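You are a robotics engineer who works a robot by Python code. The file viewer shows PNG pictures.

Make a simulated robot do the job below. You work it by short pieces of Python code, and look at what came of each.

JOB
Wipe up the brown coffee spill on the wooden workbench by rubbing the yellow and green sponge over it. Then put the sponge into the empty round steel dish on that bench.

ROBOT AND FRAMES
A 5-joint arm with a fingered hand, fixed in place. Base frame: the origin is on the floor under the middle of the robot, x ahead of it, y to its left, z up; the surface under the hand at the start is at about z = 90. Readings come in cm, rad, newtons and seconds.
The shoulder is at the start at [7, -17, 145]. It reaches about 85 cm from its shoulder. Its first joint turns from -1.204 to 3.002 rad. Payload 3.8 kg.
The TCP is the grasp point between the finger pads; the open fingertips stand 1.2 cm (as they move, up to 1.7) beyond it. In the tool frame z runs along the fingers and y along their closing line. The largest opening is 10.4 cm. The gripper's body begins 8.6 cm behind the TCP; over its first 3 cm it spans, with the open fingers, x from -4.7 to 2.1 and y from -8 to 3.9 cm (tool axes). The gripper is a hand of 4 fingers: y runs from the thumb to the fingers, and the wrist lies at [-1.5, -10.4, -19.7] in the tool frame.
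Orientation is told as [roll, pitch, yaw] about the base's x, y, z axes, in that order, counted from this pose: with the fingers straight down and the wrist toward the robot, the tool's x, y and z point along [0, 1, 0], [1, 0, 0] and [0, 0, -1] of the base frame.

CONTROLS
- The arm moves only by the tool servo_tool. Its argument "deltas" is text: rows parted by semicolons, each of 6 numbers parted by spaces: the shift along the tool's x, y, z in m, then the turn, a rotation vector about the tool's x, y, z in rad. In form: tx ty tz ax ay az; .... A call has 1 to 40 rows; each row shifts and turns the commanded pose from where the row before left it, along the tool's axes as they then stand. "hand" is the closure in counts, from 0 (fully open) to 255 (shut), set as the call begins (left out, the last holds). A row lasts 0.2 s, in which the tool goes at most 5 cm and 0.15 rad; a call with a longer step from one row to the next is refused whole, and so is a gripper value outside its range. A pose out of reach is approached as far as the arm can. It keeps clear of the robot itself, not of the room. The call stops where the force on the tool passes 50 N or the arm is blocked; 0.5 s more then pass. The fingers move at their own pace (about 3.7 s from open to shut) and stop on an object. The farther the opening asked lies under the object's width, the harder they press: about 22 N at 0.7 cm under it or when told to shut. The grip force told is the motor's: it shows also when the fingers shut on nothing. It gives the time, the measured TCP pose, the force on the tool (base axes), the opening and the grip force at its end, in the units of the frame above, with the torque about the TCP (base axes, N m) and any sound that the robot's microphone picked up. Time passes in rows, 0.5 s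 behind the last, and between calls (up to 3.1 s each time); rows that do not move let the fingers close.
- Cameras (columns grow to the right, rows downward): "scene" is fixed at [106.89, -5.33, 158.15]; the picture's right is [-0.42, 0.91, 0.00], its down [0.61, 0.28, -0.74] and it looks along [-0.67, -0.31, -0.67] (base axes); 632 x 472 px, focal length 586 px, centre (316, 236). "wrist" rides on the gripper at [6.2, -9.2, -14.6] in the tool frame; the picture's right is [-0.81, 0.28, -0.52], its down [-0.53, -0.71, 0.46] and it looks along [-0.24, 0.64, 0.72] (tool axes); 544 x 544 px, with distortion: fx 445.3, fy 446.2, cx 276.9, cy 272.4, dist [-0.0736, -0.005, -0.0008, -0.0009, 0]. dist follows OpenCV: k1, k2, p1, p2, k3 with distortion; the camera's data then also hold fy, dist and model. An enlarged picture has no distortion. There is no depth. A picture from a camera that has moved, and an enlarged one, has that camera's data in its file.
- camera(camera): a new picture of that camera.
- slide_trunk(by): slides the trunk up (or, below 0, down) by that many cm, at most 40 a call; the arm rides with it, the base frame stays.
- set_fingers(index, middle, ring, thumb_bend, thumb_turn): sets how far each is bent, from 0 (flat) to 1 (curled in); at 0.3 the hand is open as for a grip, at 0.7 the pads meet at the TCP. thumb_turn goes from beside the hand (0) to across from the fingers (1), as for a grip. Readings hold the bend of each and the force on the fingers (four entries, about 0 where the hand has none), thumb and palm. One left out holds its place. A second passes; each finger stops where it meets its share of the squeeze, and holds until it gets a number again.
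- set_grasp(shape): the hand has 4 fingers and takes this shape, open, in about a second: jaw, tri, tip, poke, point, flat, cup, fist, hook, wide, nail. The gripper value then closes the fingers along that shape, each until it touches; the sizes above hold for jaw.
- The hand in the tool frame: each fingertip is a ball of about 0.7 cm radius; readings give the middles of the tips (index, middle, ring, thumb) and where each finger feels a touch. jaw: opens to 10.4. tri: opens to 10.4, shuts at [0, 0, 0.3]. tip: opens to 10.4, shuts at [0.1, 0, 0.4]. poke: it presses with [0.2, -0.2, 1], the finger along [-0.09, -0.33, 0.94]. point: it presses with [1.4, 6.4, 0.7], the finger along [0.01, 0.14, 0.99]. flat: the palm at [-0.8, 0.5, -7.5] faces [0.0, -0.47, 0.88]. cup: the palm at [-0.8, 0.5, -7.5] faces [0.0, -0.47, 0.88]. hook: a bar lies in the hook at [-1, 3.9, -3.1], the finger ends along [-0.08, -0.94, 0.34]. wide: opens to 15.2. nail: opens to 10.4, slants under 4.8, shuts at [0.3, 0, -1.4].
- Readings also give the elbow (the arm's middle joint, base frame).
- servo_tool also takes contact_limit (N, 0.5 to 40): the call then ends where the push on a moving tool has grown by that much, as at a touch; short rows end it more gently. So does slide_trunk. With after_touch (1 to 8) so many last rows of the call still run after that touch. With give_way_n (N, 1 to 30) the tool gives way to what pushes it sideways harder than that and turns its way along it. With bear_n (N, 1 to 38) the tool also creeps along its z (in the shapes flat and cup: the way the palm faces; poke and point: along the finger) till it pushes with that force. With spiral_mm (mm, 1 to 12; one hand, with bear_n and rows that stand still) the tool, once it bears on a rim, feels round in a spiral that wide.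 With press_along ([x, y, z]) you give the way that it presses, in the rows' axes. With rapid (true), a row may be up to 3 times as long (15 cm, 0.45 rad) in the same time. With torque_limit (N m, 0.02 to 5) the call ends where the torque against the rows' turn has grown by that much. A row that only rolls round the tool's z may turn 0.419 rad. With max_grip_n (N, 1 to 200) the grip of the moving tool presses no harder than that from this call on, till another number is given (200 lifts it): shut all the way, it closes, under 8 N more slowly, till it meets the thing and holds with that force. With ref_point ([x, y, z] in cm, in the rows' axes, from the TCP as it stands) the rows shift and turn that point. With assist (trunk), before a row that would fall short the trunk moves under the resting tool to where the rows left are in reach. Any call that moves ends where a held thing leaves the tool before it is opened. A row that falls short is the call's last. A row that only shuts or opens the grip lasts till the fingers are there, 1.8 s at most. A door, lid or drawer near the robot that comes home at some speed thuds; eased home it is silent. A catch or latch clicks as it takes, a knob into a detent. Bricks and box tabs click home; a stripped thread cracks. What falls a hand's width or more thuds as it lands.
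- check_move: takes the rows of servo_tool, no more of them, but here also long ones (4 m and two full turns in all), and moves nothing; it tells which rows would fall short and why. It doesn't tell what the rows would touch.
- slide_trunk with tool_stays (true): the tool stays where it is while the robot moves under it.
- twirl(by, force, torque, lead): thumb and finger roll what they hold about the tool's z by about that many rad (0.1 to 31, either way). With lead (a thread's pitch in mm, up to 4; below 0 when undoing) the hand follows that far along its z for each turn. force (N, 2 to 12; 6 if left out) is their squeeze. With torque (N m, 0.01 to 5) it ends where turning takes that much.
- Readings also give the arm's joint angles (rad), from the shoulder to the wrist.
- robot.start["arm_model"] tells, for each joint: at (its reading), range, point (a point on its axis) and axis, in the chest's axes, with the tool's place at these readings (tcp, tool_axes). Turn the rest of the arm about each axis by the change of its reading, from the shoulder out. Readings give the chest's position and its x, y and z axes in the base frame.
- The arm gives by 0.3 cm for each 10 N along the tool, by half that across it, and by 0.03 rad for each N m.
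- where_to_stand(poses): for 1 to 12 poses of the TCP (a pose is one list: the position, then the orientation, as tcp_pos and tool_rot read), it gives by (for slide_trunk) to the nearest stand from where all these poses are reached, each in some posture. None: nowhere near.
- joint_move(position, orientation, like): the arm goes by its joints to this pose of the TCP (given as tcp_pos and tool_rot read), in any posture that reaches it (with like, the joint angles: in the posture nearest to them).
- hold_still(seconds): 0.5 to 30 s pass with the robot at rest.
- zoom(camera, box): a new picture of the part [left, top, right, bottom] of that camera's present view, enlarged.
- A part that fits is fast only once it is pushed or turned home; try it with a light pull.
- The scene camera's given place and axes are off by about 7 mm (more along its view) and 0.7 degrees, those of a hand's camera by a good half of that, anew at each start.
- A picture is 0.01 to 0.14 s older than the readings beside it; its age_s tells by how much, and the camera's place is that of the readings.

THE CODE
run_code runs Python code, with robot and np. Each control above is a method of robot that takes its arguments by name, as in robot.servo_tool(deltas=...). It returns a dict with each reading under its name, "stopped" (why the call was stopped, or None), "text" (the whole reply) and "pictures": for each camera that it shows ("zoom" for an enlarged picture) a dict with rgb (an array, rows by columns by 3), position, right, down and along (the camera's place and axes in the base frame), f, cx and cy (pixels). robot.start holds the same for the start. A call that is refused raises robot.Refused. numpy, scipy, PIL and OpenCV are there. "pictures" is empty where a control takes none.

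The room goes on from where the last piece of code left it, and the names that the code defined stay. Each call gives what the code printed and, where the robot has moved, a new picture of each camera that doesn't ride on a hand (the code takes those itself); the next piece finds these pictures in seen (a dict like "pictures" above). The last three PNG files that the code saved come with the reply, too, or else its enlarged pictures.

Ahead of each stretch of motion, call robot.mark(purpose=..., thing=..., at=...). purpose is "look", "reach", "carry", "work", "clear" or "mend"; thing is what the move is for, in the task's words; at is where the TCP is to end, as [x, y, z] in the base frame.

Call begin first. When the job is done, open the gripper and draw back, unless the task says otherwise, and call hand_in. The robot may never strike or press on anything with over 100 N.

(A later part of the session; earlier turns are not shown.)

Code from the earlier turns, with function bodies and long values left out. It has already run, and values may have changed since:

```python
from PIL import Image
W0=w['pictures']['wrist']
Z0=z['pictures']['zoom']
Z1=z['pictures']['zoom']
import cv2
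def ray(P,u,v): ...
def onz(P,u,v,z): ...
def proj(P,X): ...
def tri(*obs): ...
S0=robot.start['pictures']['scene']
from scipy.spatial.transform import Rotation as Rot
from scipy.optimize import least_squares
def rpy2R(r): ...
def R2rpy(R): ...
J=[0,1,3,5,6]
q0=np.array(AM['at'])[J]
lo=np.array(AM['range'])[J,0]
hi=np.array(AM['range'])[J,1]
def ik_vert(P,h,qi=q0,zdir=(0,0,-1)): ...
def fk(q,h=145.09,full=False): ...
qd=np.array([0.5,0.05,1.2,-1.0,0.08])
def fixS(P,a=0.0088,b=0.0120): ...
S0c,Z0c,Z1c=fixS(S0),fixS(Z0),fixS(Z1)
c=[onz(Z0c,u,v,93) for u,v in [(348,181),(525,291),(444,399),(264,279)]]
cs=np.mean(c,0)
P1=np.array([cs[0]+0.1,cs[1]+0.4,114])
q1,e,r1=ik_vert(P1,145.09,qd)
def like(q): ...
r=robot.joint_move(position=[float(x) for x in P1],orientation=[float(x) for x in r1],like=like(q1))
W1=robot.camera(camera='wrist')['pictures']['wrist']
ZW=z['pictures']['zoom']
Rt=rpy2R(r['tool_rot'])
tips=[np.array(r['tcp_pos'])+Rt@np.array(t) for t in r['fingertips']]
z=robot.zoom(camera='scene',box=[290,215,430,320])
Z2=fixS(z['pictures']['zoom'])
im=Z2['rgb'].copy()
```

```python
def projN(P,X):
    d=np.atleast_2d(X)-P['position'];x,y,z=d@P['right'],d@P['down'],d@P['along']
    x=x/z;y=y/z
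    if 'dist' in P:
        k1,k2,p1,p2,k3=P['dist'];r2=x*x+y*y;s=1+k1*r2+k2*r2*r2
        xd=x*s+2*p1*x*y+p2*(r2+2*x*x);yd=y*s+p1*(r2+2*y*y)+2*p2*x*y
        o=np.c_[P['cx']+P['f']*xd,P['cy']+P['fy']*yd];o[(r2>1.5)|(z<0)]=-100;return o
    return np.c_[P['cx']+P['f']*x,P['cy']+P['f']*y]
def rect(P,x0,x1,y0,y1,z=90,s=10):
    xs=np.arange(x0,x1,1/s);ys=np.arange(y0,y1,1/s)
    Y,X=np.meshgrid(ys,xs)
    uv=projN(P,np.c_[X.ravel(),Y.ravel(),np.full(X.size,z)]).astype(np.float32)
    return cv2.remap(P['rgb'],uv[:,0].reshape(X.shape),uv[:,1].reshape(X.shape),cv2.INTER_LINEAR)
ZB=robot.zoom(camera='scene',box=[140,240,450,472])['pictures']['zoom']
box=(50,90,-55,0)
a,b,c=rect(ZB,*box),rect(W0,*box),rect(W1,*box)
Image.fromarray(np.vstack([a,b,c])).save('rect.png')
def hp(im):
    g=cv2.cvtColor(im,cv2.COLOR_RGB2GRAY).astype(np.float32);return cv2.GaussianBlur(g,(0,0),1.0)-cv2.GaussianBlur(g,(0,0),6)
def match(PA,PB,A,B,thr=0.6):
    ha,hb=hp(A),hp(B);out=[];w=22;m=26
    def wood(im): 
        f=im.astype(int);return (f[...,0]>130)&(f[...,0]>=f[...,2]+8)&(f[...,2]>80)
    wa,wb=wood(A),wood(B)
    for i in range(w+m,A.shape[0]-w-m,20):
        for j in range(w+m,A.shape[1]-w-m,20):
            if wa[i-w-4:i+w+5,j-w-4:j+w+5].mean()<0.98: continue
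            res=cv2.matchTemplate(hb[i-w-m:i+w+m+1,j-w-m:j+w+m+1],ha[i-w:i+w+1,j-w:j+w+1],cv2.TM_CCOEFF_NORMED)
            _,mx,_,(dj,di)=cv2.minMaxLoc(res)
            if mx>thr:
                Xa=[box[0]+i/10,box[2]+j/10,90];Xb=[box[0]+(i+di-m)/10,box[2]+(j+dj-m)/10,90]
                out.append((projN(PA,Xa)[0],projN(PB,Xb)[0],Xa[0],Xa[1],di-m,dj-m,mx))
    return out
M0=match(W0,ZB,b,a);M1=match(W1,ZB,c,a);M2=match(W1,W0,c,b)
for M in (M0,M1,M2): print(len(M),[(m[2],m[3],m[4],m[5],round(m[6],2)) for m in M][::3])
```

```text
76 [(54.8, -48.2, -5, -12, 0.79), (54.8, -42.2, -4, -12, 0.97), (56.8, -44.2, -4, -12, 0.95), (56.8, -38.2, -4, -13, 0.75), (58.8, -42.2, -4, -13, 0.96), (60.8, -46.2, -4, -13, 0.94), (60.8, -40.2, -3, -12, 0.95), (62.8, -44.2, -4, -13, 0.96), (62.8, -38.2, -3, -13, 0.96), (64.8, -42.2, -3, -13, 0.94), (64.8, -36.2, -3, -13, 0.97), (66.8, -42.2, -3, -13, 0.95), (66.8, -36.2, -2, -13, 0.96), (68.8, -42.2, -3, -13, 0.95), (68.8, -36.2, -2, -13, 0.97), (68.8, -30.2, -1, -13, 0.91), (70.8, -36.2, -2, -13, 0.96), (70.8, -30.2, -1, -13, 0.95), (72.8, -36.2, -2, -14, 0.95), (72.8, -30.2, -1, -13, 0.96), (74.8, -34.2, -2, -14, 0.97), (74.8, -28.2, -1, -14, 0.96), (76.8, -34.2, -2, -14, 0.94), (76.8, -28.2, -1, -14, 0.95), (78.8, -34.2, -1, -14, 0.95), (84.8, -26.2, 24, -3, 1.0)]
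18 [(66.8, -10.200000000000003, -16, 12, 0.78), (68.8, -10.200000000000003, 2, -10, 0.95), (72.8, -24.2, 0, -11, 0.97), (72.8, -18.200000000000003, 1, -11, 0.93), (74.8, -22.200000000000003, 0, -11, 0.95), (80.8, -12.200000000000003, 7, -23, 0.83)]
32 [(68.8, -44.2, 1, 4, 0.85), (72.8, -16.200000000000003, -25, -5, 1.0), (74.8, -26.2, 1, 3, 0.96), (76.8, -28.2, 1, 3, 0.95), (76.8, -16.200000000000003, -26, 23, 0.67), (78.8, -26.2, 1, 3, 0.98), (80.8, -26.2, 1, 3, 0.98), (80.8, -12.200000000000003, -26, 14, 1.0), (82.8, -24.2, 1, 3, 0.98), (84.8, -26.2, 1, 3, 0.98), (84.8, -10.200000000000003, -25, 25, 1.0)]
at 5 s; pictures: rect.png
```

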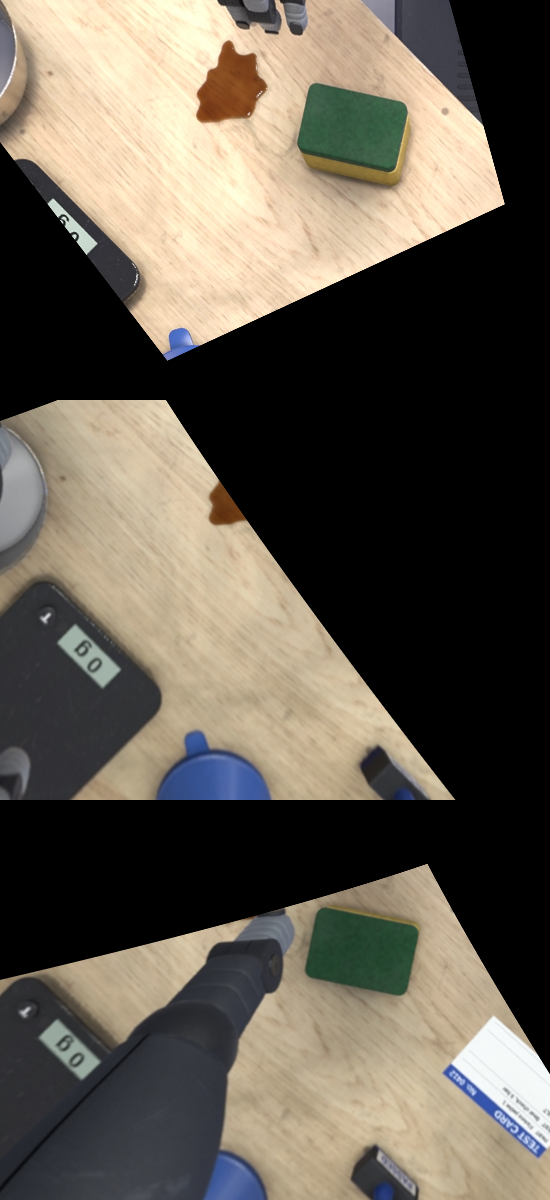

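```python
def adj(P,e):
    Q=dict(P);A=np.c_[P['right'],P['down'],P['along']]
    Q['position']=P['position']+A@e[:3];B=A@Rot.from_rotvec(e[3:6]).as_matrix()
    Q['right'],Q['down'],Q['along']=B.T;return Q
def zcam(box):
    s=632/(box[2]-box[0]);Q=dict(S0);Q['f']=586*s;Q['cx']=(316-box[0])*s;Q['cy']=236+(236-(box[1]+box[3])/2)*s
    s=min(632/(box[2]-box[0]),472/(box[3]-box[1]));Q['f']=586*s;Q['cx']=316+(316-(box[0]+box[2])/2)*s;Q['cy']=236+(236-(box[1]+box[3])/2)*s
    return Q
ZT0,ZT1=zcam([125,95,245,185]),zcam([290,215,430,320])
print(ZT1['f'],ZT1['cx'],ZT1['cy'],{k:z['pictures']['zoom'][k] for k in('f','cx','cy')})
tips0=np.array([np.array(robot.start['tcp_pos'])+rpy2R(robot.start['tool_rot'])@np.array(t) for t in robot.start['fingertips']]);tips1=np.array(tips)
o0=np.array([(512,812),(385,785),(255,725),(1015,298)])/2;o1=np.array([(540,842),(390,802),(252,725),(923,180)])/2
def good(M):
    M=[m for m in M if 0.9<m[6]<0.995];md=np.median([(m[4],m[5]) for m in M],0)
    return [m for m in M if abs(m[4]-md[0])<4 and abs(m[5]-md[1])<4]
G0,G1,G2=good(M0)[::3],good(M1),good(M2)
spS=[(348,181),(525,291),(444,399),(264,279)];spW=np.array([(780,982),(123,540),(481,94),(1048,490)])/2
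def corners(s):
    a=np.array([np.cos(s[3]),np.sin(s[3]),0]);b=np.array([-a[1],a[0],0]);c=np.array(s[:3])
    return np.array([c-a*s[4]/2-b*s[5]/2,c-a*s[4]/2+b*s[5]/2,c+a*s[4]/2+b*s[5]/2,c+a*s[4]/2-b*s[5]/2])
def res(x):
    es,ew,zt,s=x[:6],x[6:12],x[12],x[13:]
    o=[es/np.array([.4,.4,.7,.007,.007,.007]),ew/np.array([.25,.25,.4,.004,.004,.004]),[(zt-90)/0.5]]
    zb,w0,w1=adj(ZB,es),adj(W0,ew),adj(W1,ew)
    for G,A,B in((G0,w0,zb),(G1,w1,zb),(G2,w1,w0)):
        for m in G:o.append((onz(A,*m[0],zt)-onz(B,*m[1],zt))[:2]/0.12)
    o.append((projN(adj(ZT0,es),tips0)-o0).ravel()/5);o.append((projN(adj(ZT1,es),tips1)-o1).ravel()/5)
    C=corners(s);o.append((projN(adj(Z0,es),C)-spS).ravel()/2.5);o.append((projN(adj(ZW,ew),C)-spW).ravel()/3)
    return np.concatenate(o)
sol=least_squares(res,np.r_[np.zeros(12),90,64.7,-18.4,92.5,-0.21,6.6,9.6])
x=sol.x;ES,EW,ZTAB,SP=x[:6],x[6:12],x[12],x[13:]
np.set_printoptions(precision=3);print(ES,EW,ZTAB,SP,sol.cost,len(sol.fun));print(np.sqrt(np.diag(np.linalg.inv(sol.jac.T@sol.jac))))
Z0c,Z1c,S0c=adj(Z0,ES),adj(Z1,ES),adj(S0,ES)
print('corner bottom',onz(Z0c,439,424,ZTAB),'top',onz(Z0c,442,391,SP[2]))
SPILL=np.array([onz(Z0c,u,v,ZTAB) for u,v in [(109,159),(133,123),(174,99),(230,71),(270,108),(265,160),(205,193),(160,181)]]);print(SPILL,SPILL.mean(0))
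def circ(c):
    A=np.c_[2*c[:,:2],np.ones(len(c))];s=np.linalg.lstsq(A,(c[:,:2]**2).sum(1),rcond=None)[0];return s[:2],np.sqrt(s[2]+s[0]**2+s[1]**2)
for zz in (93,93.5,94,94.5):
  print(zz,circ(np.array([onz(Z1c,u,v,zz) for u,v in [(83,245),(110,183),(180,127),(280,102),(370,118),(428,185),(400,262),(320,318),(220,339),(130,320)]])),circ(np.array([onz(adj(W0,EW),u,v,zz) for u,v in [(181,470),(190,432),(215,401),(250,387),(285,392),(337,490),(325,535),(192,520)]])))
```

```text
2634.209523809524 118.2095238095238 94.4 {'f': 2634.0, 'cx': 118.2, 'cy': 94.4}
[ 0.69   0.039  0.577 -0.007 -0.002 -0.013] [-0.164 -0.005  0.512 -0.002  0.003 -0.001] 89.89973759068583 [ 64.643 -18.343  92.88   -0.208   6.548   9.543] 14.718017363227718 149
[0.205 0.21  0.202 0.003 0.003 0.002 0.146 0.189 0.111 0.003 0.003 0.001
 0.148 0.143 0.116 0.166 0.005 0.062 0.069]
corner bottom [ 68.36  -14.472  89.9  ] top [ 68.565 -14.489  92.88 ]
[[ 62.139 -34.218  89.9  ]
 [ 59.666 -34.245  89.9  ]
 [ 57.414 -33.127  89.9  ]
 [ 54.526 -31.408  89.9  ]
 [ 55.828 -28.511  89.9  ]
 [ 58.875 -27.325  89.9  ]
 [ 61.911 -29.064  89.9  ]
 [ 62.224 -31.346  89.9  ]] [ 59.073 -31.155  89.9  ]
93 (array([ 57.925, -57.42 ]), np.float64(7.589477369073756)) (array([ 58.96, -57.38]), np.float64(7.851767105083768))
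93.5 (array([ 58.298, -57.014]), np.float64(7.530855239100328)) (array([ 58.795, -57.13 ]), np.float64(7.744433761909322))
94 (array([ 58.671, -56.608]), np.float64(7.472233109127318)) (array([ 58.63 , -56.881]), np.float64(7.63710041873543))
94.5 (array([ 59.044, -56.202]), np.float64(7.413610979154463)) (array([ 58.465, -56.632]), np.float64(7.5297670755601835))
at 5 s; pictures: none, as the robot has not moved
```

```python
def qof(r): return np.array(r['joint angles'])[J]
def hof(r): return r['chest position'][2]
def pose(r): return np.array(r['tcp_pos']),rpy2R(r['tool_rot'])
def rows(start,poses):
    p,R=start;out=[]
    for p2,R2 in poses:
        out.append(np.r_[R.T@(p2-p)/100,Rot.from_matrix(R.T@R2).as_rotvec()]);p,R=p2,R2
    return '; '.join(' '.join('%.5f'%v for v in o) for o in out)
def ik_gen(P,h,qi,ori):
    def f(q):
        p,R=fk(q,h);return np.r_[p-P,30*np.array(ori(R))]
    s=least_squares(f,np.clip(qi,lo+1e-4,hi-1e-4),bounds=(lo,hi));return s.x,np.linalg.norm(s.fun),fk(s.x,h)[1]
def ease(n): 
    t=np.arange(1,n+1)/n;return t*t*(3-2*t)
yaw=SP[3];ay=np.array([np.cos(yaw),np.sin(yaw),0]);ax=np.array([-ay[1],ay[0],0])
PG=np.array([SP[0],SP[1],92.5])+0.5*ax
robot.mark(purpose='reach',thing='yellow and green sponge',at=[float(v) for v in PG])
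r=robot.slide_trunk(by=-9);print(r['tcp_pos'],r['tool_rot'],hof(r))
p0,Rs=pose(r);h=hof(r);q=qof(r);y0=r['tool_rot'][2]
print('model err',fk(q,h)[0]-p0)
path=[]
for s in ease(11):
    s2=min(1,s/0.7);yy=y0+(yaw-y0)*s2
    P=np.r_[p0[:2]+(PG[:2]-p0[:2])*s2,p0[2]+(PG[2]-p0[2])*s]
    q,e,R=ik_gen(P,h,q,lambda R:R[:,1]-[np.cos(yy),np.sin(yy),0]);path.append((P,R))
print(e,q,R2rpy(R))
d=rows((p0,Rs),path)
ck=robot.check_move(deltas=d);print(ck['text'])
W2=adj(robot.camera(camera='wrist')['pictures']['wrist'],EW);im=W2['rgb'].copy()
cv2.polylines(im,[projN(W2,corners(SP)).round().astype(np.int32)],True,(255,0,0),1);Image.fromarray(im).save('w2.png')
```

```text
[65.46, -17.8, 105.05] [-0.002, -0.004, -0.068] 135.98
model err [-0.033 -0.107  0.037]
3.000000018671479e-07 [ 0.493  0.047  1.339 -1.181  0.233] [ 0.1    0.    -0.208]
every row is in reach
fingertips at the last pose, as now bent (base frame): [[70.4, -18.3, 92.2], [70.2, -20.0, 91.9], [69.8, -21.7, 92.2], [58.9, -16.5, 92.3]]
at 7 s; pictures: scene, w2.png
```

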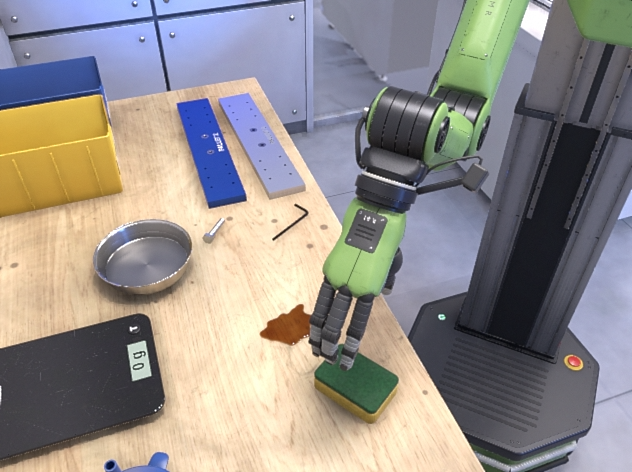

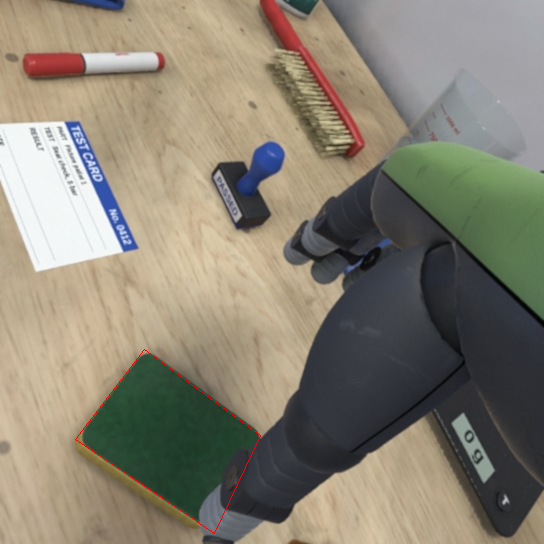

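```python
PG[2]=92.35
q=qof(r);path=[]
for s in ease(10):
    s2=min(1,s/0.75);yy=y0+(yaw-y0)*s2
    P=np.r_[p0[:2]+(PG[:2]-p0[:2])*s2,p0[2]+(PG[2]-p0[2])*s]
    q,e,R=ik_gen(P,h,q,lambda R:R[:,1]-[np.cos(yy),np.sin(yy),0]);path.append((P,R))
r=robot.servo_tool(deltas=rows((p0,Rs),path),hand=42);print(r['text'])
CMD=path[-1]
p,R=pose(r);print([p+R@np.array(t) for t in r['fingertips']])
def look(box=[230,230,450,440]):
    global WL,ZL
    WL=adj(robot.camera(camera='wrist')['pictures']['wrist'],EW);Image.fromarray(WL['rgb']).save('w.png')
    ZL=adj(robot.zoom(camera='scene',box=box)['pictures']['zoom'],ES);Image.fromarray(ZL['rgb']).save('z.png')
look([260,290,450,440])
```

```text
clock: 9.1
tcp_pos: [64.66, -17.64, 92.19]
tool_rot: [0.099, 0.007, -0.211]
force: [-1.2, -0.3, 0.0]
moment: [-0.01, 0.0, -0.03]
finger_gap: 8.8
grasp_force: 0.1
shape: jaw
bend: [0.37, 0.37, 0.37, 0.36, 0.98]
finger forces: [0.1, 0.0, 0.0, 0.0, 0.0, 0.1]
fingertips: [[0.48, 5.01, 0.43], [-1.15, 5.15, 0.37], [-2.68, 5.12, -0.04], [-0.05, -5.09, 0.32]]
joint angles: [0.492, 0.047, 0.0, 1.332, 0.0, -1.182, 0.234]
elbow: [25.71, -18.36, 107.51]
joints allow a turn about the tool's z of: [0.0, 0.0]
trunk travel left (down, up): [-81.2, 12.8]
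chest position: [-0.01, 0.02, 135.98]
chest axes: [[1.0, 0.0, 0.0], [0.0, 1.0, 0.0001], [0.0, -0.0001, 1.0]]
[array([ 69.665, -18.18 ,  91.774]), array([ 69.46 , -19.801,  91.672]), array([ 69.105, -21.324,  91.929]), array([ 59.677, -16.591,  91.902])]
at 9 s; pictures: scene, w.png, z.png
```

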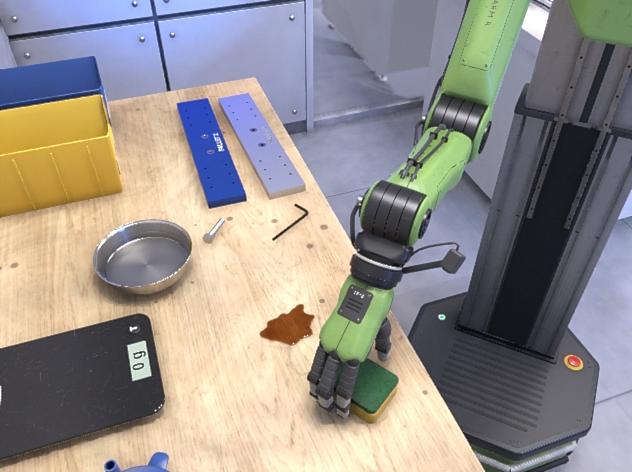

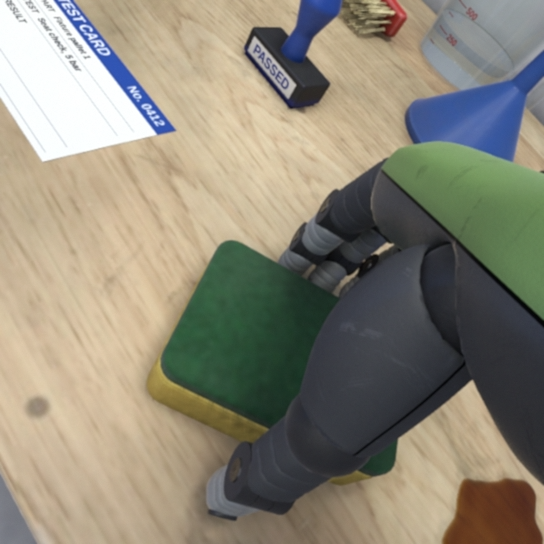

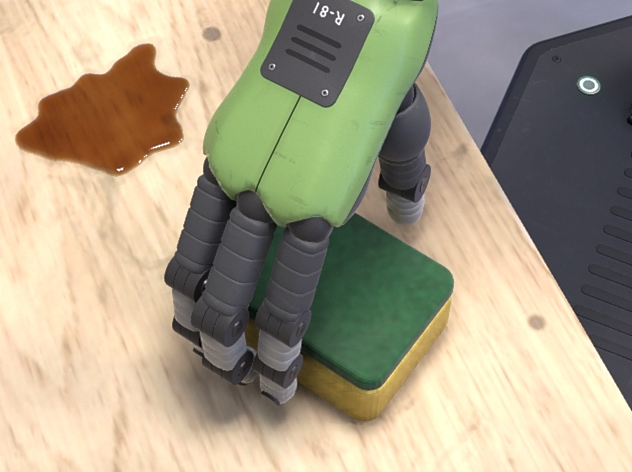

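```python
p,R=pose(r)
path=[(p-[0,0,0.1],R),(p-[0,0,0.2],R)]+[(p-[0,0,0.2],R)]*3
r=robot.servo_tool(deltas=rows((p,R),path),hand=150);print(r['text'])
p,R=pose(r);print([p+R@np.array(t) for t in r['fingertips']])
look([260,290,450,440])
```

```text
clock: 10.5
tcp_pos: [64.6, -17.8, 92.01]
tool_rot: [0.099, 0.007, -0.211]
force: [-0.2, 0.7, 0.2]
mean force: [0.21, -0.15, 0.26]
moment: [0.0, 0.0, 0.0]
finger_gap: 3.78
grasp_force: 11.7
shape: jaw
bend: [0.58, 0.57, 0.54, 0.57, 1.0]
finger forces: [0.1, 0.1, 0.0, 0.0, 0.0, 0.0]
fingertips: [[0.53, 2.27, 0.24], [-1.13, 2.46, 0.31], [-2.81, 2.79, 0.13], [0.3, -2.04, 0.06]]
joint angles: [0.492, 0.047, 0.0, 1.328, 0.0, -1.176, 0.234]
elbow: [25.71, -18.36, 107.51]
joints allow a turn about the tool's z of: [0.0, 0.0]
trunk travel left (down, up): [-81.2, 12.8]
chest position: [-0.01, 0.02, 135.98]
chest axes: [[1.0, 0.0, 0.0], [0.0, 1.0, 0.0001], [0.0, -0.0001, 1.0]]
[array([ 66.934, -17.736,  91.808]), array([ 66.773, -19.384,  91.573]), array([ 66.742, -21.105,  91.583]), array([ 62.669, -17.075,  91.994])]
at 11 s; pictures: scene, w.png, z.png
```

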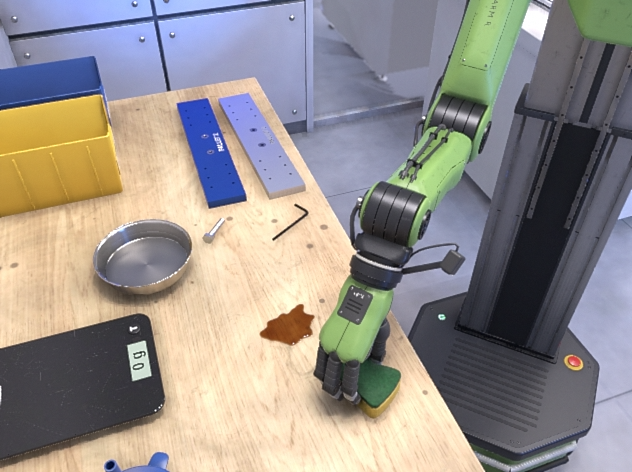

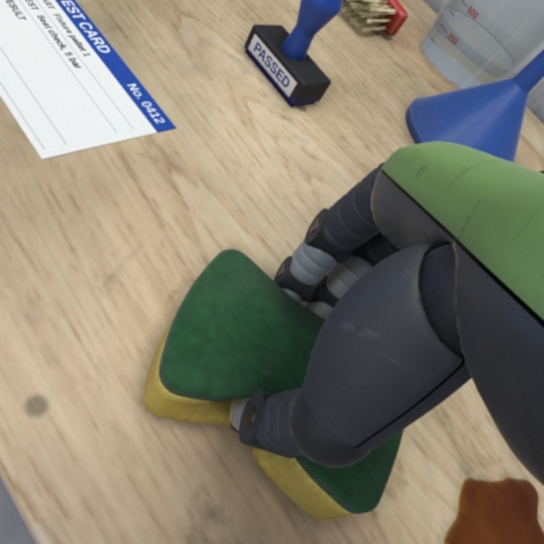

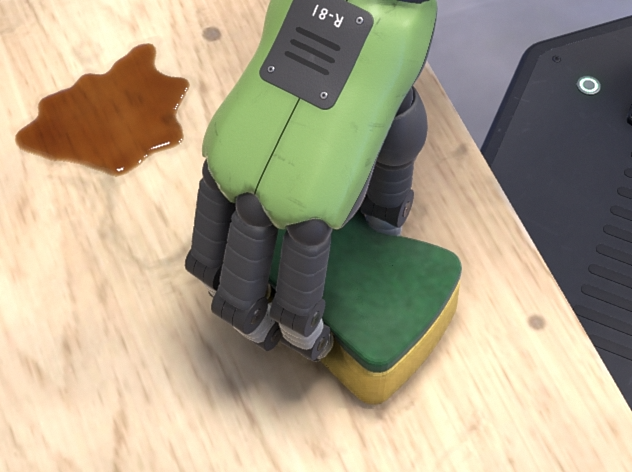

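```python
print('far top',tri((ZL,379,366),(WL,231,250)))
print('near top',tri((ZL,460,262),(WL,162,385)))
print('far bottom',[onz(ZL,374,404,zz) for zz in (90,90.5,91)])
print('near bottom',[onz(WL,146,407,zz) for zz in (90,90.5,91)])
print('near -y bottom',[onz(WL,322,518,zz) for zz in (90,90.5,91)],'top',[onz(WL,362,513,zz) for zz in (92.5,93,93.5)])
pG,RG=pose(r);DT=RG.T@np.array([0,0,-1.]);print(DT)
h=hof(r);q=qof(r)
flat=lambda R:R@DT-[0,0,-1]
for P in ([59,-23,92],[59,-31,92],[59,-39,92],[54,-31,92],[64,-31,92],[56,-39,92],[58.6,-56.5,99],[58.6,-56.5,92.3]):
    q,e,R=ik_gen(np.array(P,float),h,q,flat);print(P,q,round(e,3),np.degrees(R2rpy(R)))
print('edge',onz(S0c,256,78,ZTAB),onz(S0c,408,336,ZTAB),onz(S0c,484,470,ZTAB))
im=rect(S0c,30,95,-75,0)
for v in range(30,95,5): cv2.line(im,(0,(v-30)*10),(750,(v-30)*10),(0,0,255) if v%10==0 else (150,150,255),1);cv2.putText(im,str(v),(0,(v-30)*10),0,0.4,(255,0,0))
for v in range(-75,0,5): cv2.line(im,((v+75)*10,0),((v+75)*10,650),(0,0,255) if v%10==0 else (150,150,255),1);cv2.putText(im,str(v),((v+75)*10,12),0,0.4,(255,0,0))
Image.fromarray(im).save('map.png')
```

```text
far top (array([ 67.812, -14.668,  93.224]), [np.float64(0.17257270307674177), np.float64(0.17257270307674377)])
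near top (array([ 61.831, -13.375,  93.132]), [np.float64(0.13422165067209263), np.float64(0.1342216506720976)])
far bottom [array([ 67.626, -14.532,  90.   ]), array([ 67.911, -14.46 ,  90.5  ]), array([ 68.196, -14.389,  91.   ])]
near bottom [array([ 61.995, -13.615,  90.   ]), array([ 61.843, -13.549,  90.5  ]), array([ 61.691, -13.483,  91.   ])]
near -y bottom [array([ 59.296, -21.324,  90.   ]), array([ 59.224, -21.029,  90.5  ]), array([ 59.152, -20.735,  91.   ])] top [array([ 59.298, -21.475,  92.5  ]), array([ 59.213, -21.123,  93.   ]), array([ 59.129, -20.772,  93.5  ])]
[-0.099  0.007  0.995]
[59, -23, 92] [ 0.32   0.149  1.584 -1.275  0.402] 0.0 [  5.672   0.401 -21.169]
[59, -31, 92] [ 0.338  0.287  1.518 -1.276  0.626] 0.0 [  5.672   0.401 -34.791]
[59, -39, 92] [ 0.383  0.405  1.389 -1.264  0.819] 0.0 [  5.672   0.401 -48.149]
[54, -31, 92] [ 0.19   0.325  1.721 -1.35   0.715] 0.0 [  5.672   0.401 -37.271]
[64, -31, 92] [ 0.496  0.255  1.275 -1.174  0.543] 0.0 [  5.672   0.401 -32.219]
[56, -39, 92] [ 0.291  0.433  1.518 -1.327  0.898] 0.0 [  5.672   0.401 -50.84 ]
[58.6, -56.5, 99] [ 0.663  0.627  1.003 -1.322  1.043] 0.0 [  5.672   0.401 -75.484]
[58.6, -56.5, 92.3] [ 0.642  0.588  0.813 -1.076  0.998] 0.0 [  5.672   0.401 -70.606]
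edge [ -4.292 -72.796  89.9  ] [ 53.184 -14.824  89.9  ] [68.179 -0.172 89.9  ]
at 11 s; pictures: map.png
```

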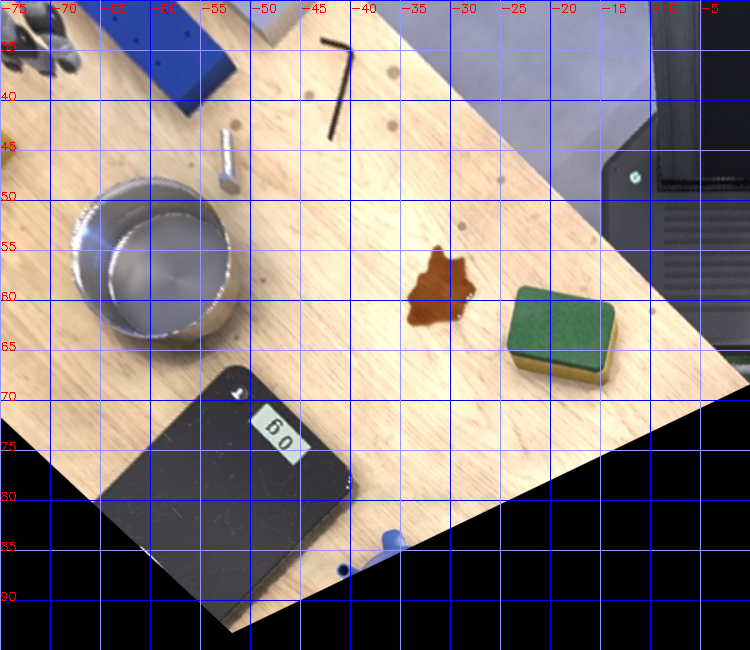

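```python
from scipy.interpolate import CubicSpline
def flatpath(r,pts):
    q=qof(r);h=hof(r);out=[]
    for P in pts:
        q,e,R=ik_gen(np.array(P,float),h,q,flat);assert e<0.05,(P,e);out.append((np.array(P,float),R))
    return out
U=np.array([0.82,-0.57,0]);V=np.array([0.57,0.82,0])
C=np.array([58.8,-31,0])+0.3*V+0.3*U+0.5*V   # TCP when the sponge is centred on the spill
A=C-7.5*U+[0,0,91.65]
p,R=pose(r);n=13;pts=[]
for i in range(1,n+1):
    t=i/n;s=np.clip((t-0.08)/0.8,0,1);s=s*s*(3-2*s)
    P=p+(A-p)*s;P[2]=p[2]+(A[2]-p[2])*t+2.8*np.sin(np.pi*t)**1.5 if i<n else A[2];pts.append(P)
path=flatpath(r,pts);d=rows((p,R),path)
print(robot.check_move(deltas=d)['text'])
robot.mark(purpose='carry',thing='yellow and green sponge',at=[float(v) for v in A])
r=robot.servo_tool(deltas=d);print(r['text'],A)
p,R=pose(r);print([p+R@np.array(t) for t in r['fingertips']])
look([220,240,420,390])
```

```text
every row is in reach
fingertips at the last pose, as now bent (base frame): [[55.8, -26.8, 91.3], [54.9, -28.2, 91.2], [53.8, -29.5, 91.2], [50.8, -24.6, 91.3]]
clock: 14.4
tcp_pos: [53.41, -26.2, 91.91]
tool_rot: [0.101, -0.001, -0.496]
force: [-0.2, 0.5, 3.9]
moment: [0.02, 0.03, -0.02]
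finger_gap: 3.62
grasp_force: 0.3
shape: jaw
bend: [0.56, 0.58, 0.61, 0.52, 0.99]
finger forces: [0.1, 0.0, 0.0, 0.1, 0.1, 0.0]
fingertips: [[0.63, 2.38, 0.52], [-1.1, 2.21, 0.42], [-2.77, 1.94, 0.06], [0.17, -3.34, 0.37]]
joint angles: [0.159, 0.241, 0.0, 1.784, 0.0, -1.335, 0.565]
elbow: [15.01, -24.9, 103.83]
joints allow a turn about the tool's z of: [0.0, 0.0]
trunk travel left (down, up): [-81.2, 12.8]
chest position: [-0.08, 0.05, 135.99]
chest axes: [[1.0, 0.0, 0.0005], [0.0, 1.0, -0.0001], [-0.0005, 0.0001, 1.0]] [ 53.352 -26.24   91.65 ]
[array([ 55.827, -26.736,  91.459]), array([ 54.853, -28.177,  91.383]), array([ 53.808, -29.542,  91.573]), array([ 50.571, -24.429,  91.556])]
at 14 s; pictures: scene, w.png, z.png
```

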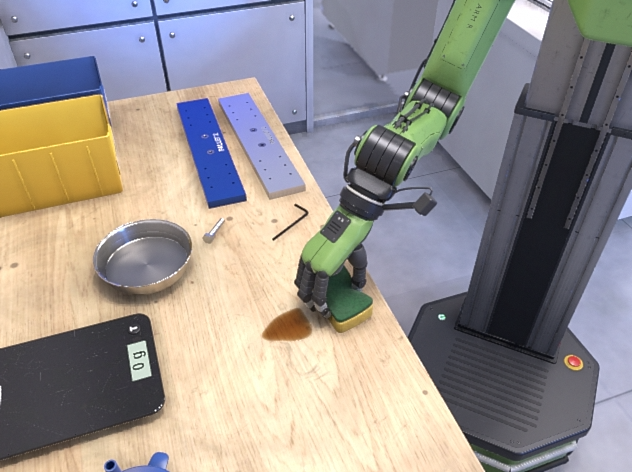

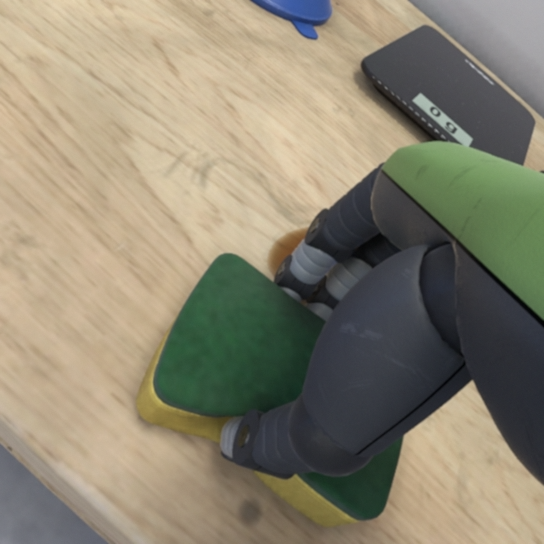

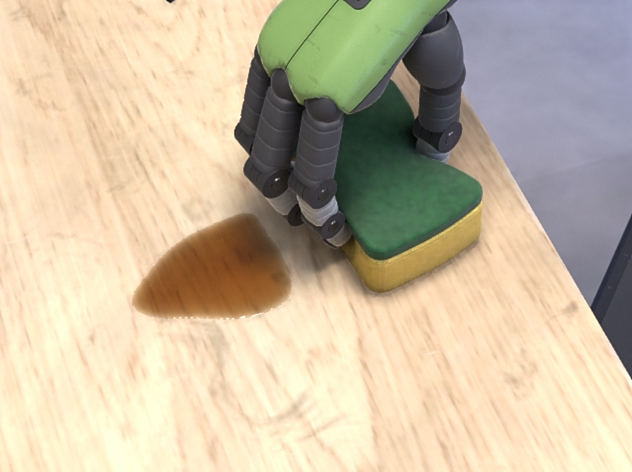

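```python
def stroke(a,b,n): return [a+(b-a)*(0.5-0.5*np.cos(np.pi*i/n)) for i in range(1,n+1)]
p,R=pose(r);zw=np.array([0,0,p[2]])
B=C+7*U+zw;A2=C-7*U+zw
pts=stroke(p,B,10)+stroke(B,A2,10)
path=flatpath(r,pts);d=rows((p,R),path)
print(robot.check_move(deltas=d)['text'])
robot.mark(purpose='work',thing='brown coffee spill',at=[float(v) for v in A2])
r=robot.servo_tool(deltas=d,bear_n=5,press_along=[float(v) for v in DT]);print(r['text'],A2)
p,R=pose(r);print([p+R@np.array(t) for t in r['fingertips']])
look([200,240,420,405])
```

```text
every row is in reach
fingertips at the last pose, as now bent (base frame): [[56.2, -27.1, 91.2], [55.2, -28.5, 91.2], [54.1, -29.9, 91.3], [51.0, -24.7, 91.3]]
clock: 18.8
tcp_pos: [53.98, -26.63, 91.67]
tool_rot: [0.101, 0.004, -0.505]
force: [2.3, -1.7, 5.2]
moment: [-0.03, 0.01, 0.05]
finger_gap: 3.59
grasp_force: 0.3
shape: jaw
bend: [0.56, 0.58, 0.61, 0.52, 0.99]
finger forces: [0.0, 0.0, 0.0, 0.0, 0.0, 0.0]
fingertips: [[0.63, 2.38, 0.52], [-1.1, 2.21, 0.42], [-2.77, 1.94, 0.06], [0.21, -3.25, 0.29]]
joint angles: [0.173, 0.243, 0.0, 1.756, 0.0, -1.326, 0.569]
elbow: [15.65, -25.15, 104.15]
joints allow a turn about the tool's z of: [0.0, 0.0]
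trunk travel left (down, up): [-81.2, 12.8]
chest position: [-0.04, 0.01, 135.98]
chest axes: [[1.0, 0.0, 0.0001], [0.0, 1.0, 0.0002], [-0.0001, -0.0002, 1.0]] [ 53.762 -26.525  91.91 ]
[array([ 56.39 , -27.186,  91.207]), array([ 55.403, -28.619,  91.132]), array([ 54.346, -29.975,  91.323]), array([ 51.25 , -24.849,  91.416])]
at 19 s; pictures: scene, w.png, z.png
```

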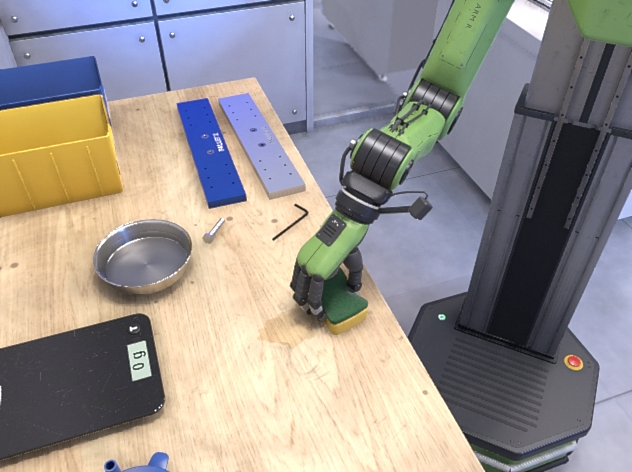

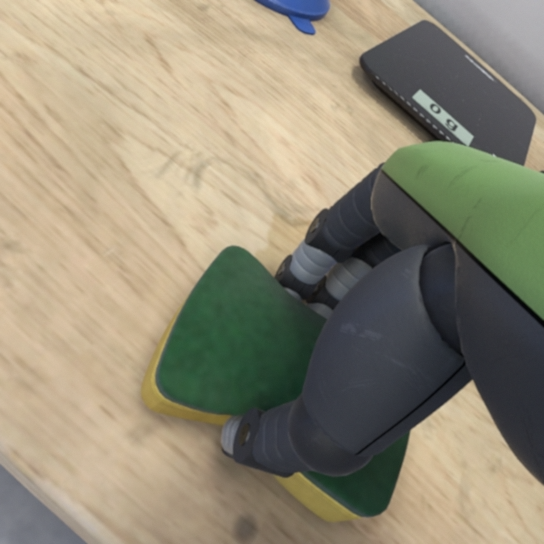

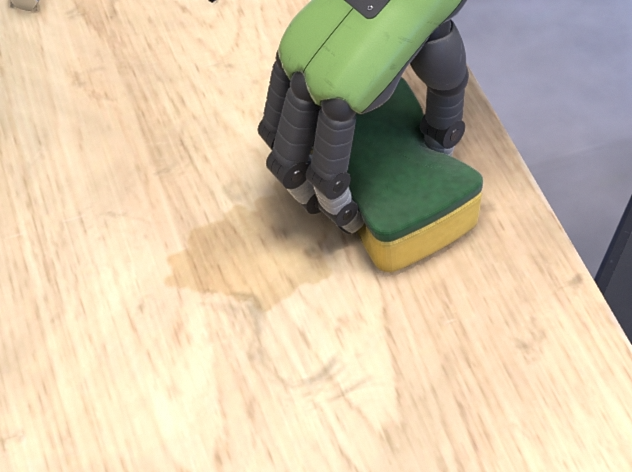

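```python
ZL1=ZL
p,R=pose(r);zw=np.array([0,0,p[2]])
B1=C+6.5*U+0.5*V+zw;A1=C-6.5*U+zw;B2=C+6.5*U-0.7*V+zw;A2=C-7.5*U+zw
pts=stroke(p,B1,9)+stroke(B1,A1,9)+stroke(A1,B2,9)+stroke(B2,A2,9)
path=flatpath(r,pts);d=rows((p,R),path)
print(robot.check_move(deltas=d)['text'])
robot.mark(purpose='work',thing='brown coffee spill',at=[float(v) for v in A2])
r=robot.servo_tool(deltas=d,bear_n=5,press_along=[float(v) for v in DT]);print(r['text'],A2)
p,R=pose(r);print([p+R@np.array(t) for t in r['fingertips']])
look([200,240,420,405])
```

```text
every row is in reach
fingertips at the last pose, as now bent (base frame): [[55.5, -26.7, 90.9], [54.6, -28.1, 90.8], [53.5, -29.5, 90.9], [50.4, -24.4, 91.1]]
clock: 26.4
tcp_pos: [53.29, -26.19, 91.54]
tool_rot: [0.097, 0.008, -0.492]
force: [2.1, -2.4, 5.7]
moment: [-0.04, -0.05, 0.02]
finger_gap: 3.59
grasp_force: 0.5
shape: jaw
bend: [0.56, 0.58, 0.61, 0.53, 0.99]
finger forces: [0.1, 0.1, 0.0, 0.0, 0.0, 0.0]
fingertips: [[0.63, 2.38, 0.52], [-1.1, 2.21, 0.42], [-2.77, 1.94, 0.06], [0.21, -3.25, 0.29]]
joint angles: [0.155, 0.239, 0.0, 1.782, 0.0, -1.335, 0.562]
elbow: [14.82, -25.2, 103.9]
joints allow a turn about the tool's z of: [0.0, 0.0]
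trunk travel left (down, up): [-81.2, 12.8]
chest position: [-0.04, 0.01, 135.98]
chest axes: [[1.0, 0.0, 0.0002], [0.0, 1.0, 0.0002], [-0.0002, -0.0002, 1.0]] [ 53.352 -26.24   91.67 ]
[array([ 55.704, -26.715,  91.064]), array([ 54.736, -28.161,  90.998]), array([ 53.698, -29.53 ,  91.197]), array([ 50.536, -24.445,  91.298])]
at 26 s; pictures: scene, w.png, z.png
```

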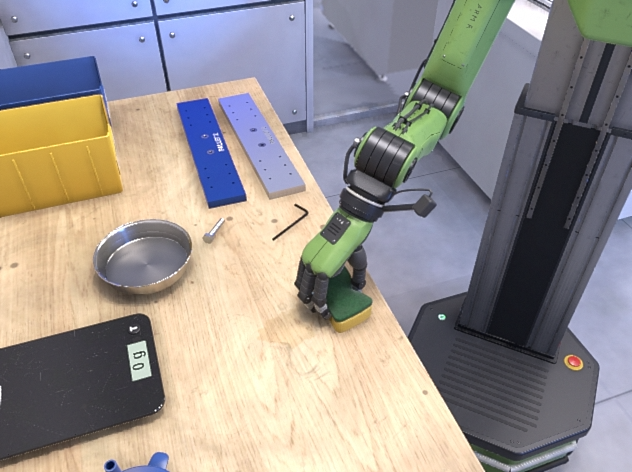

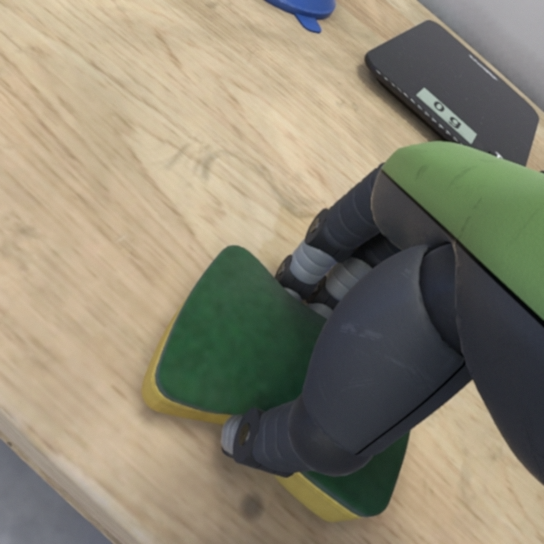

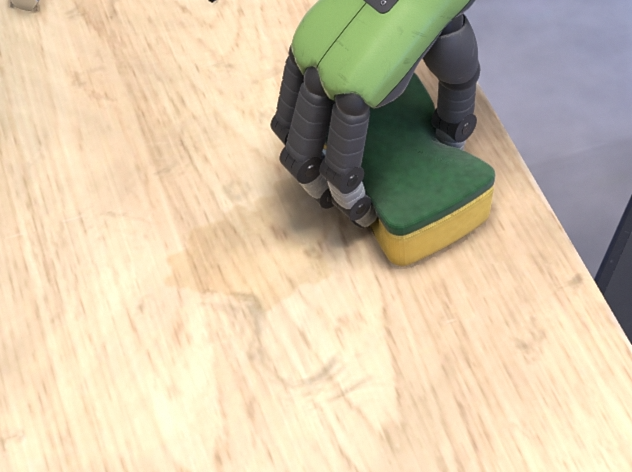

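```python
ZL2=ZL
bx=(50,70,-42,-20)
def yel(P):
    im=cv2.GaussianBlur(rect(P,*bx,z=ZTAB,s=20).astype(np.float32),(0,0),2)+1
    return np.log(im[...,1]/im[...,2]),im
y0_,im0=yel(Z0c)
mask=(im0[...,2]<90)&(im0[...,0]>90)&(im0[...,1]<120)
n_,lab=cv2.connectedComponents(mask.astype(np.uint8));mask=lab==lab[int((59-50)*20),int((-31+42)*20)]
k=lambda n:cv2.getStructuringElement(cv2.MORPH_ELLIPSE,(n,n))
inn=cv2.erode(mask.astype(np.uint8),k(9))>0;out=(cv2.dilate(mask.astype(np.uint8),k(41))>0)&~(cv2.dilate(mask.astype(np.uint8),k(11))>0)
inn[:150]=False;out[:150]=False
def stain(Ps):
    ims=[]
    for P in Ps:
        y,im=yel(P);g=np.log(im[...,1]);co=np.polyfit(g[out],y[out],1);y2=y-np.polyval(co,g)
        print(im[inn].mean(0),im[out].mean(0),y[inn].mean()-y[out].mean(),y2[inn].mean())
        ims.append(np.vstack([np.clip((im-150)*2.4,0,255),np.repeat(np.clip(128-(y-y[out].mean())*1200,0,255)[...,None],3,2)]))
    Image.fromarray(np.hstack(ims).astype(np.uint8)).save('stain.png')
stain([Z0c,ZL1,ZL2])
```

```text
[131.937  71.535  29.874] [249.848 225.889 191.289] 0.707914 0.5137630071826749
[226.601 194.175 153.231] [243.86  218.44  183.585] 0.061192557 0.05670599973361299
[241.301 210.509 170.948] [248.031 223.531 189.083] 0.040411696 0.03601420885835837
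at 26 s; pictures: stain.png
```

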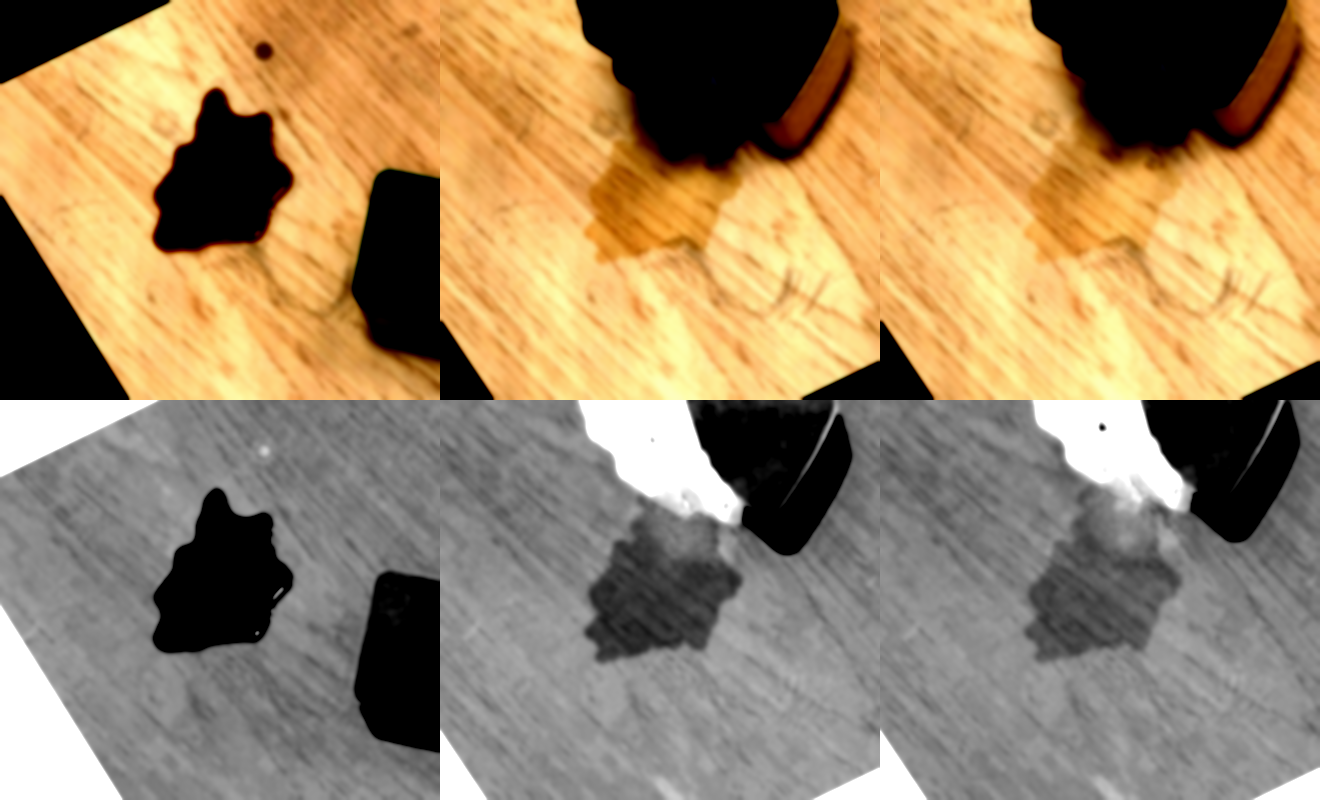

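```python
p,R=pose(r);zw=np.array([0,0,p[2]])
W=[p,C+4.5*U+zw,C-3.5*U+0.5*V+zw,C+4.5*U+0.5*V+zw,C-3.5*U-0.5*V+zw,C+4.5*U-0.5*V+zw,C-7.5*U+zw]
pts=[]
for a,b,n in zip(W[:-1],W[1:],[8,6,6,6,6,8]): pts+=stroke(a,b,n)
path=flatpath(r,pts);d=rows((p,R),path)
print(robot.check_move(deltas=d)['text'])
robot.mark(purpose='work',thing='brown coffee spill',at=[float(v) for v in W[-1]])
r=robot.servo_tool(deltas=d,bear_n=5,press_along=[float(v) for v in DT]);print(r['text'])
p,R=pose(r);print([p+R@np.array(t) for t in r['fingertips']])
look([200,240,420,405]);ZL3=ZL
stain([ZL1,ZL2,ZL3])
```

```text
every row is in reach
fingertips at the last pose, as now bent (base frame): [[55.6, -26.7, 90.8], [54.6, -28.1, 90.8], [53.5, -29.5, 90.9], [50.5, -24.4, 91.1]]
clock: 34.8
tcp_pos: [53.37, -26.17, 91.67]
tool_rot: [0.097, 0.009, -0.492]
force: [2.0, -1.1, 4.5]
moment: [-0.02, -0.07, 0.02]
finger_gap: 3.59
grasp_force: 0.4
shape: jaw
bend: [0.56, 0.58, 0.61, 0.53, 0.99]
finger forces: [0.0, 0.0, 0.0, 0.1, 0.0, 0.0]
fingertips: [[0.63, 2.38, 0.52], [-1.1, 2.21, 0.42], [-2.77, 1.94, 0.06], [0.21, -3.25, 0.29]]
joint angles: [0.159, 0.237, 0.0, 1.777, 0.0, -1.335, 0.56]
elbow: [15.38, -25.12, 103.98]
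joints allow a turn about the tool's z of: [0.0, 0.0]
trunk travel left (down, up): [-81.2, 12.8]
chest position: [-0.04, 0.01, 135.98]
chest axes: [[1.0, 0.0, 0.0002], [0.0, 1.0, 0.0002], [-0.0002, -0.0002, 1.0]]
[array([ 55.784, -26.695,  91.192]), array([ 54.816, -28.141,  91.126]), array([ 53.778, -29.51 ,  91.325]), array([ 50.615, -24.425,  91.431])]
[226.601 194.175 153.231] [243.86  218.44  183.585] 0.061192557 0.05670599973361299
[241.301 210.509 170.948] [248.031 223.531 189.083] 0.040411696 0.03601420885835837
[243.902 217.204 181.495] [247.995 224.541 190.955] 0.017401144 0.015893774830772003
at 35 s; pictures: scene, w.png, z.png, stain.png
```

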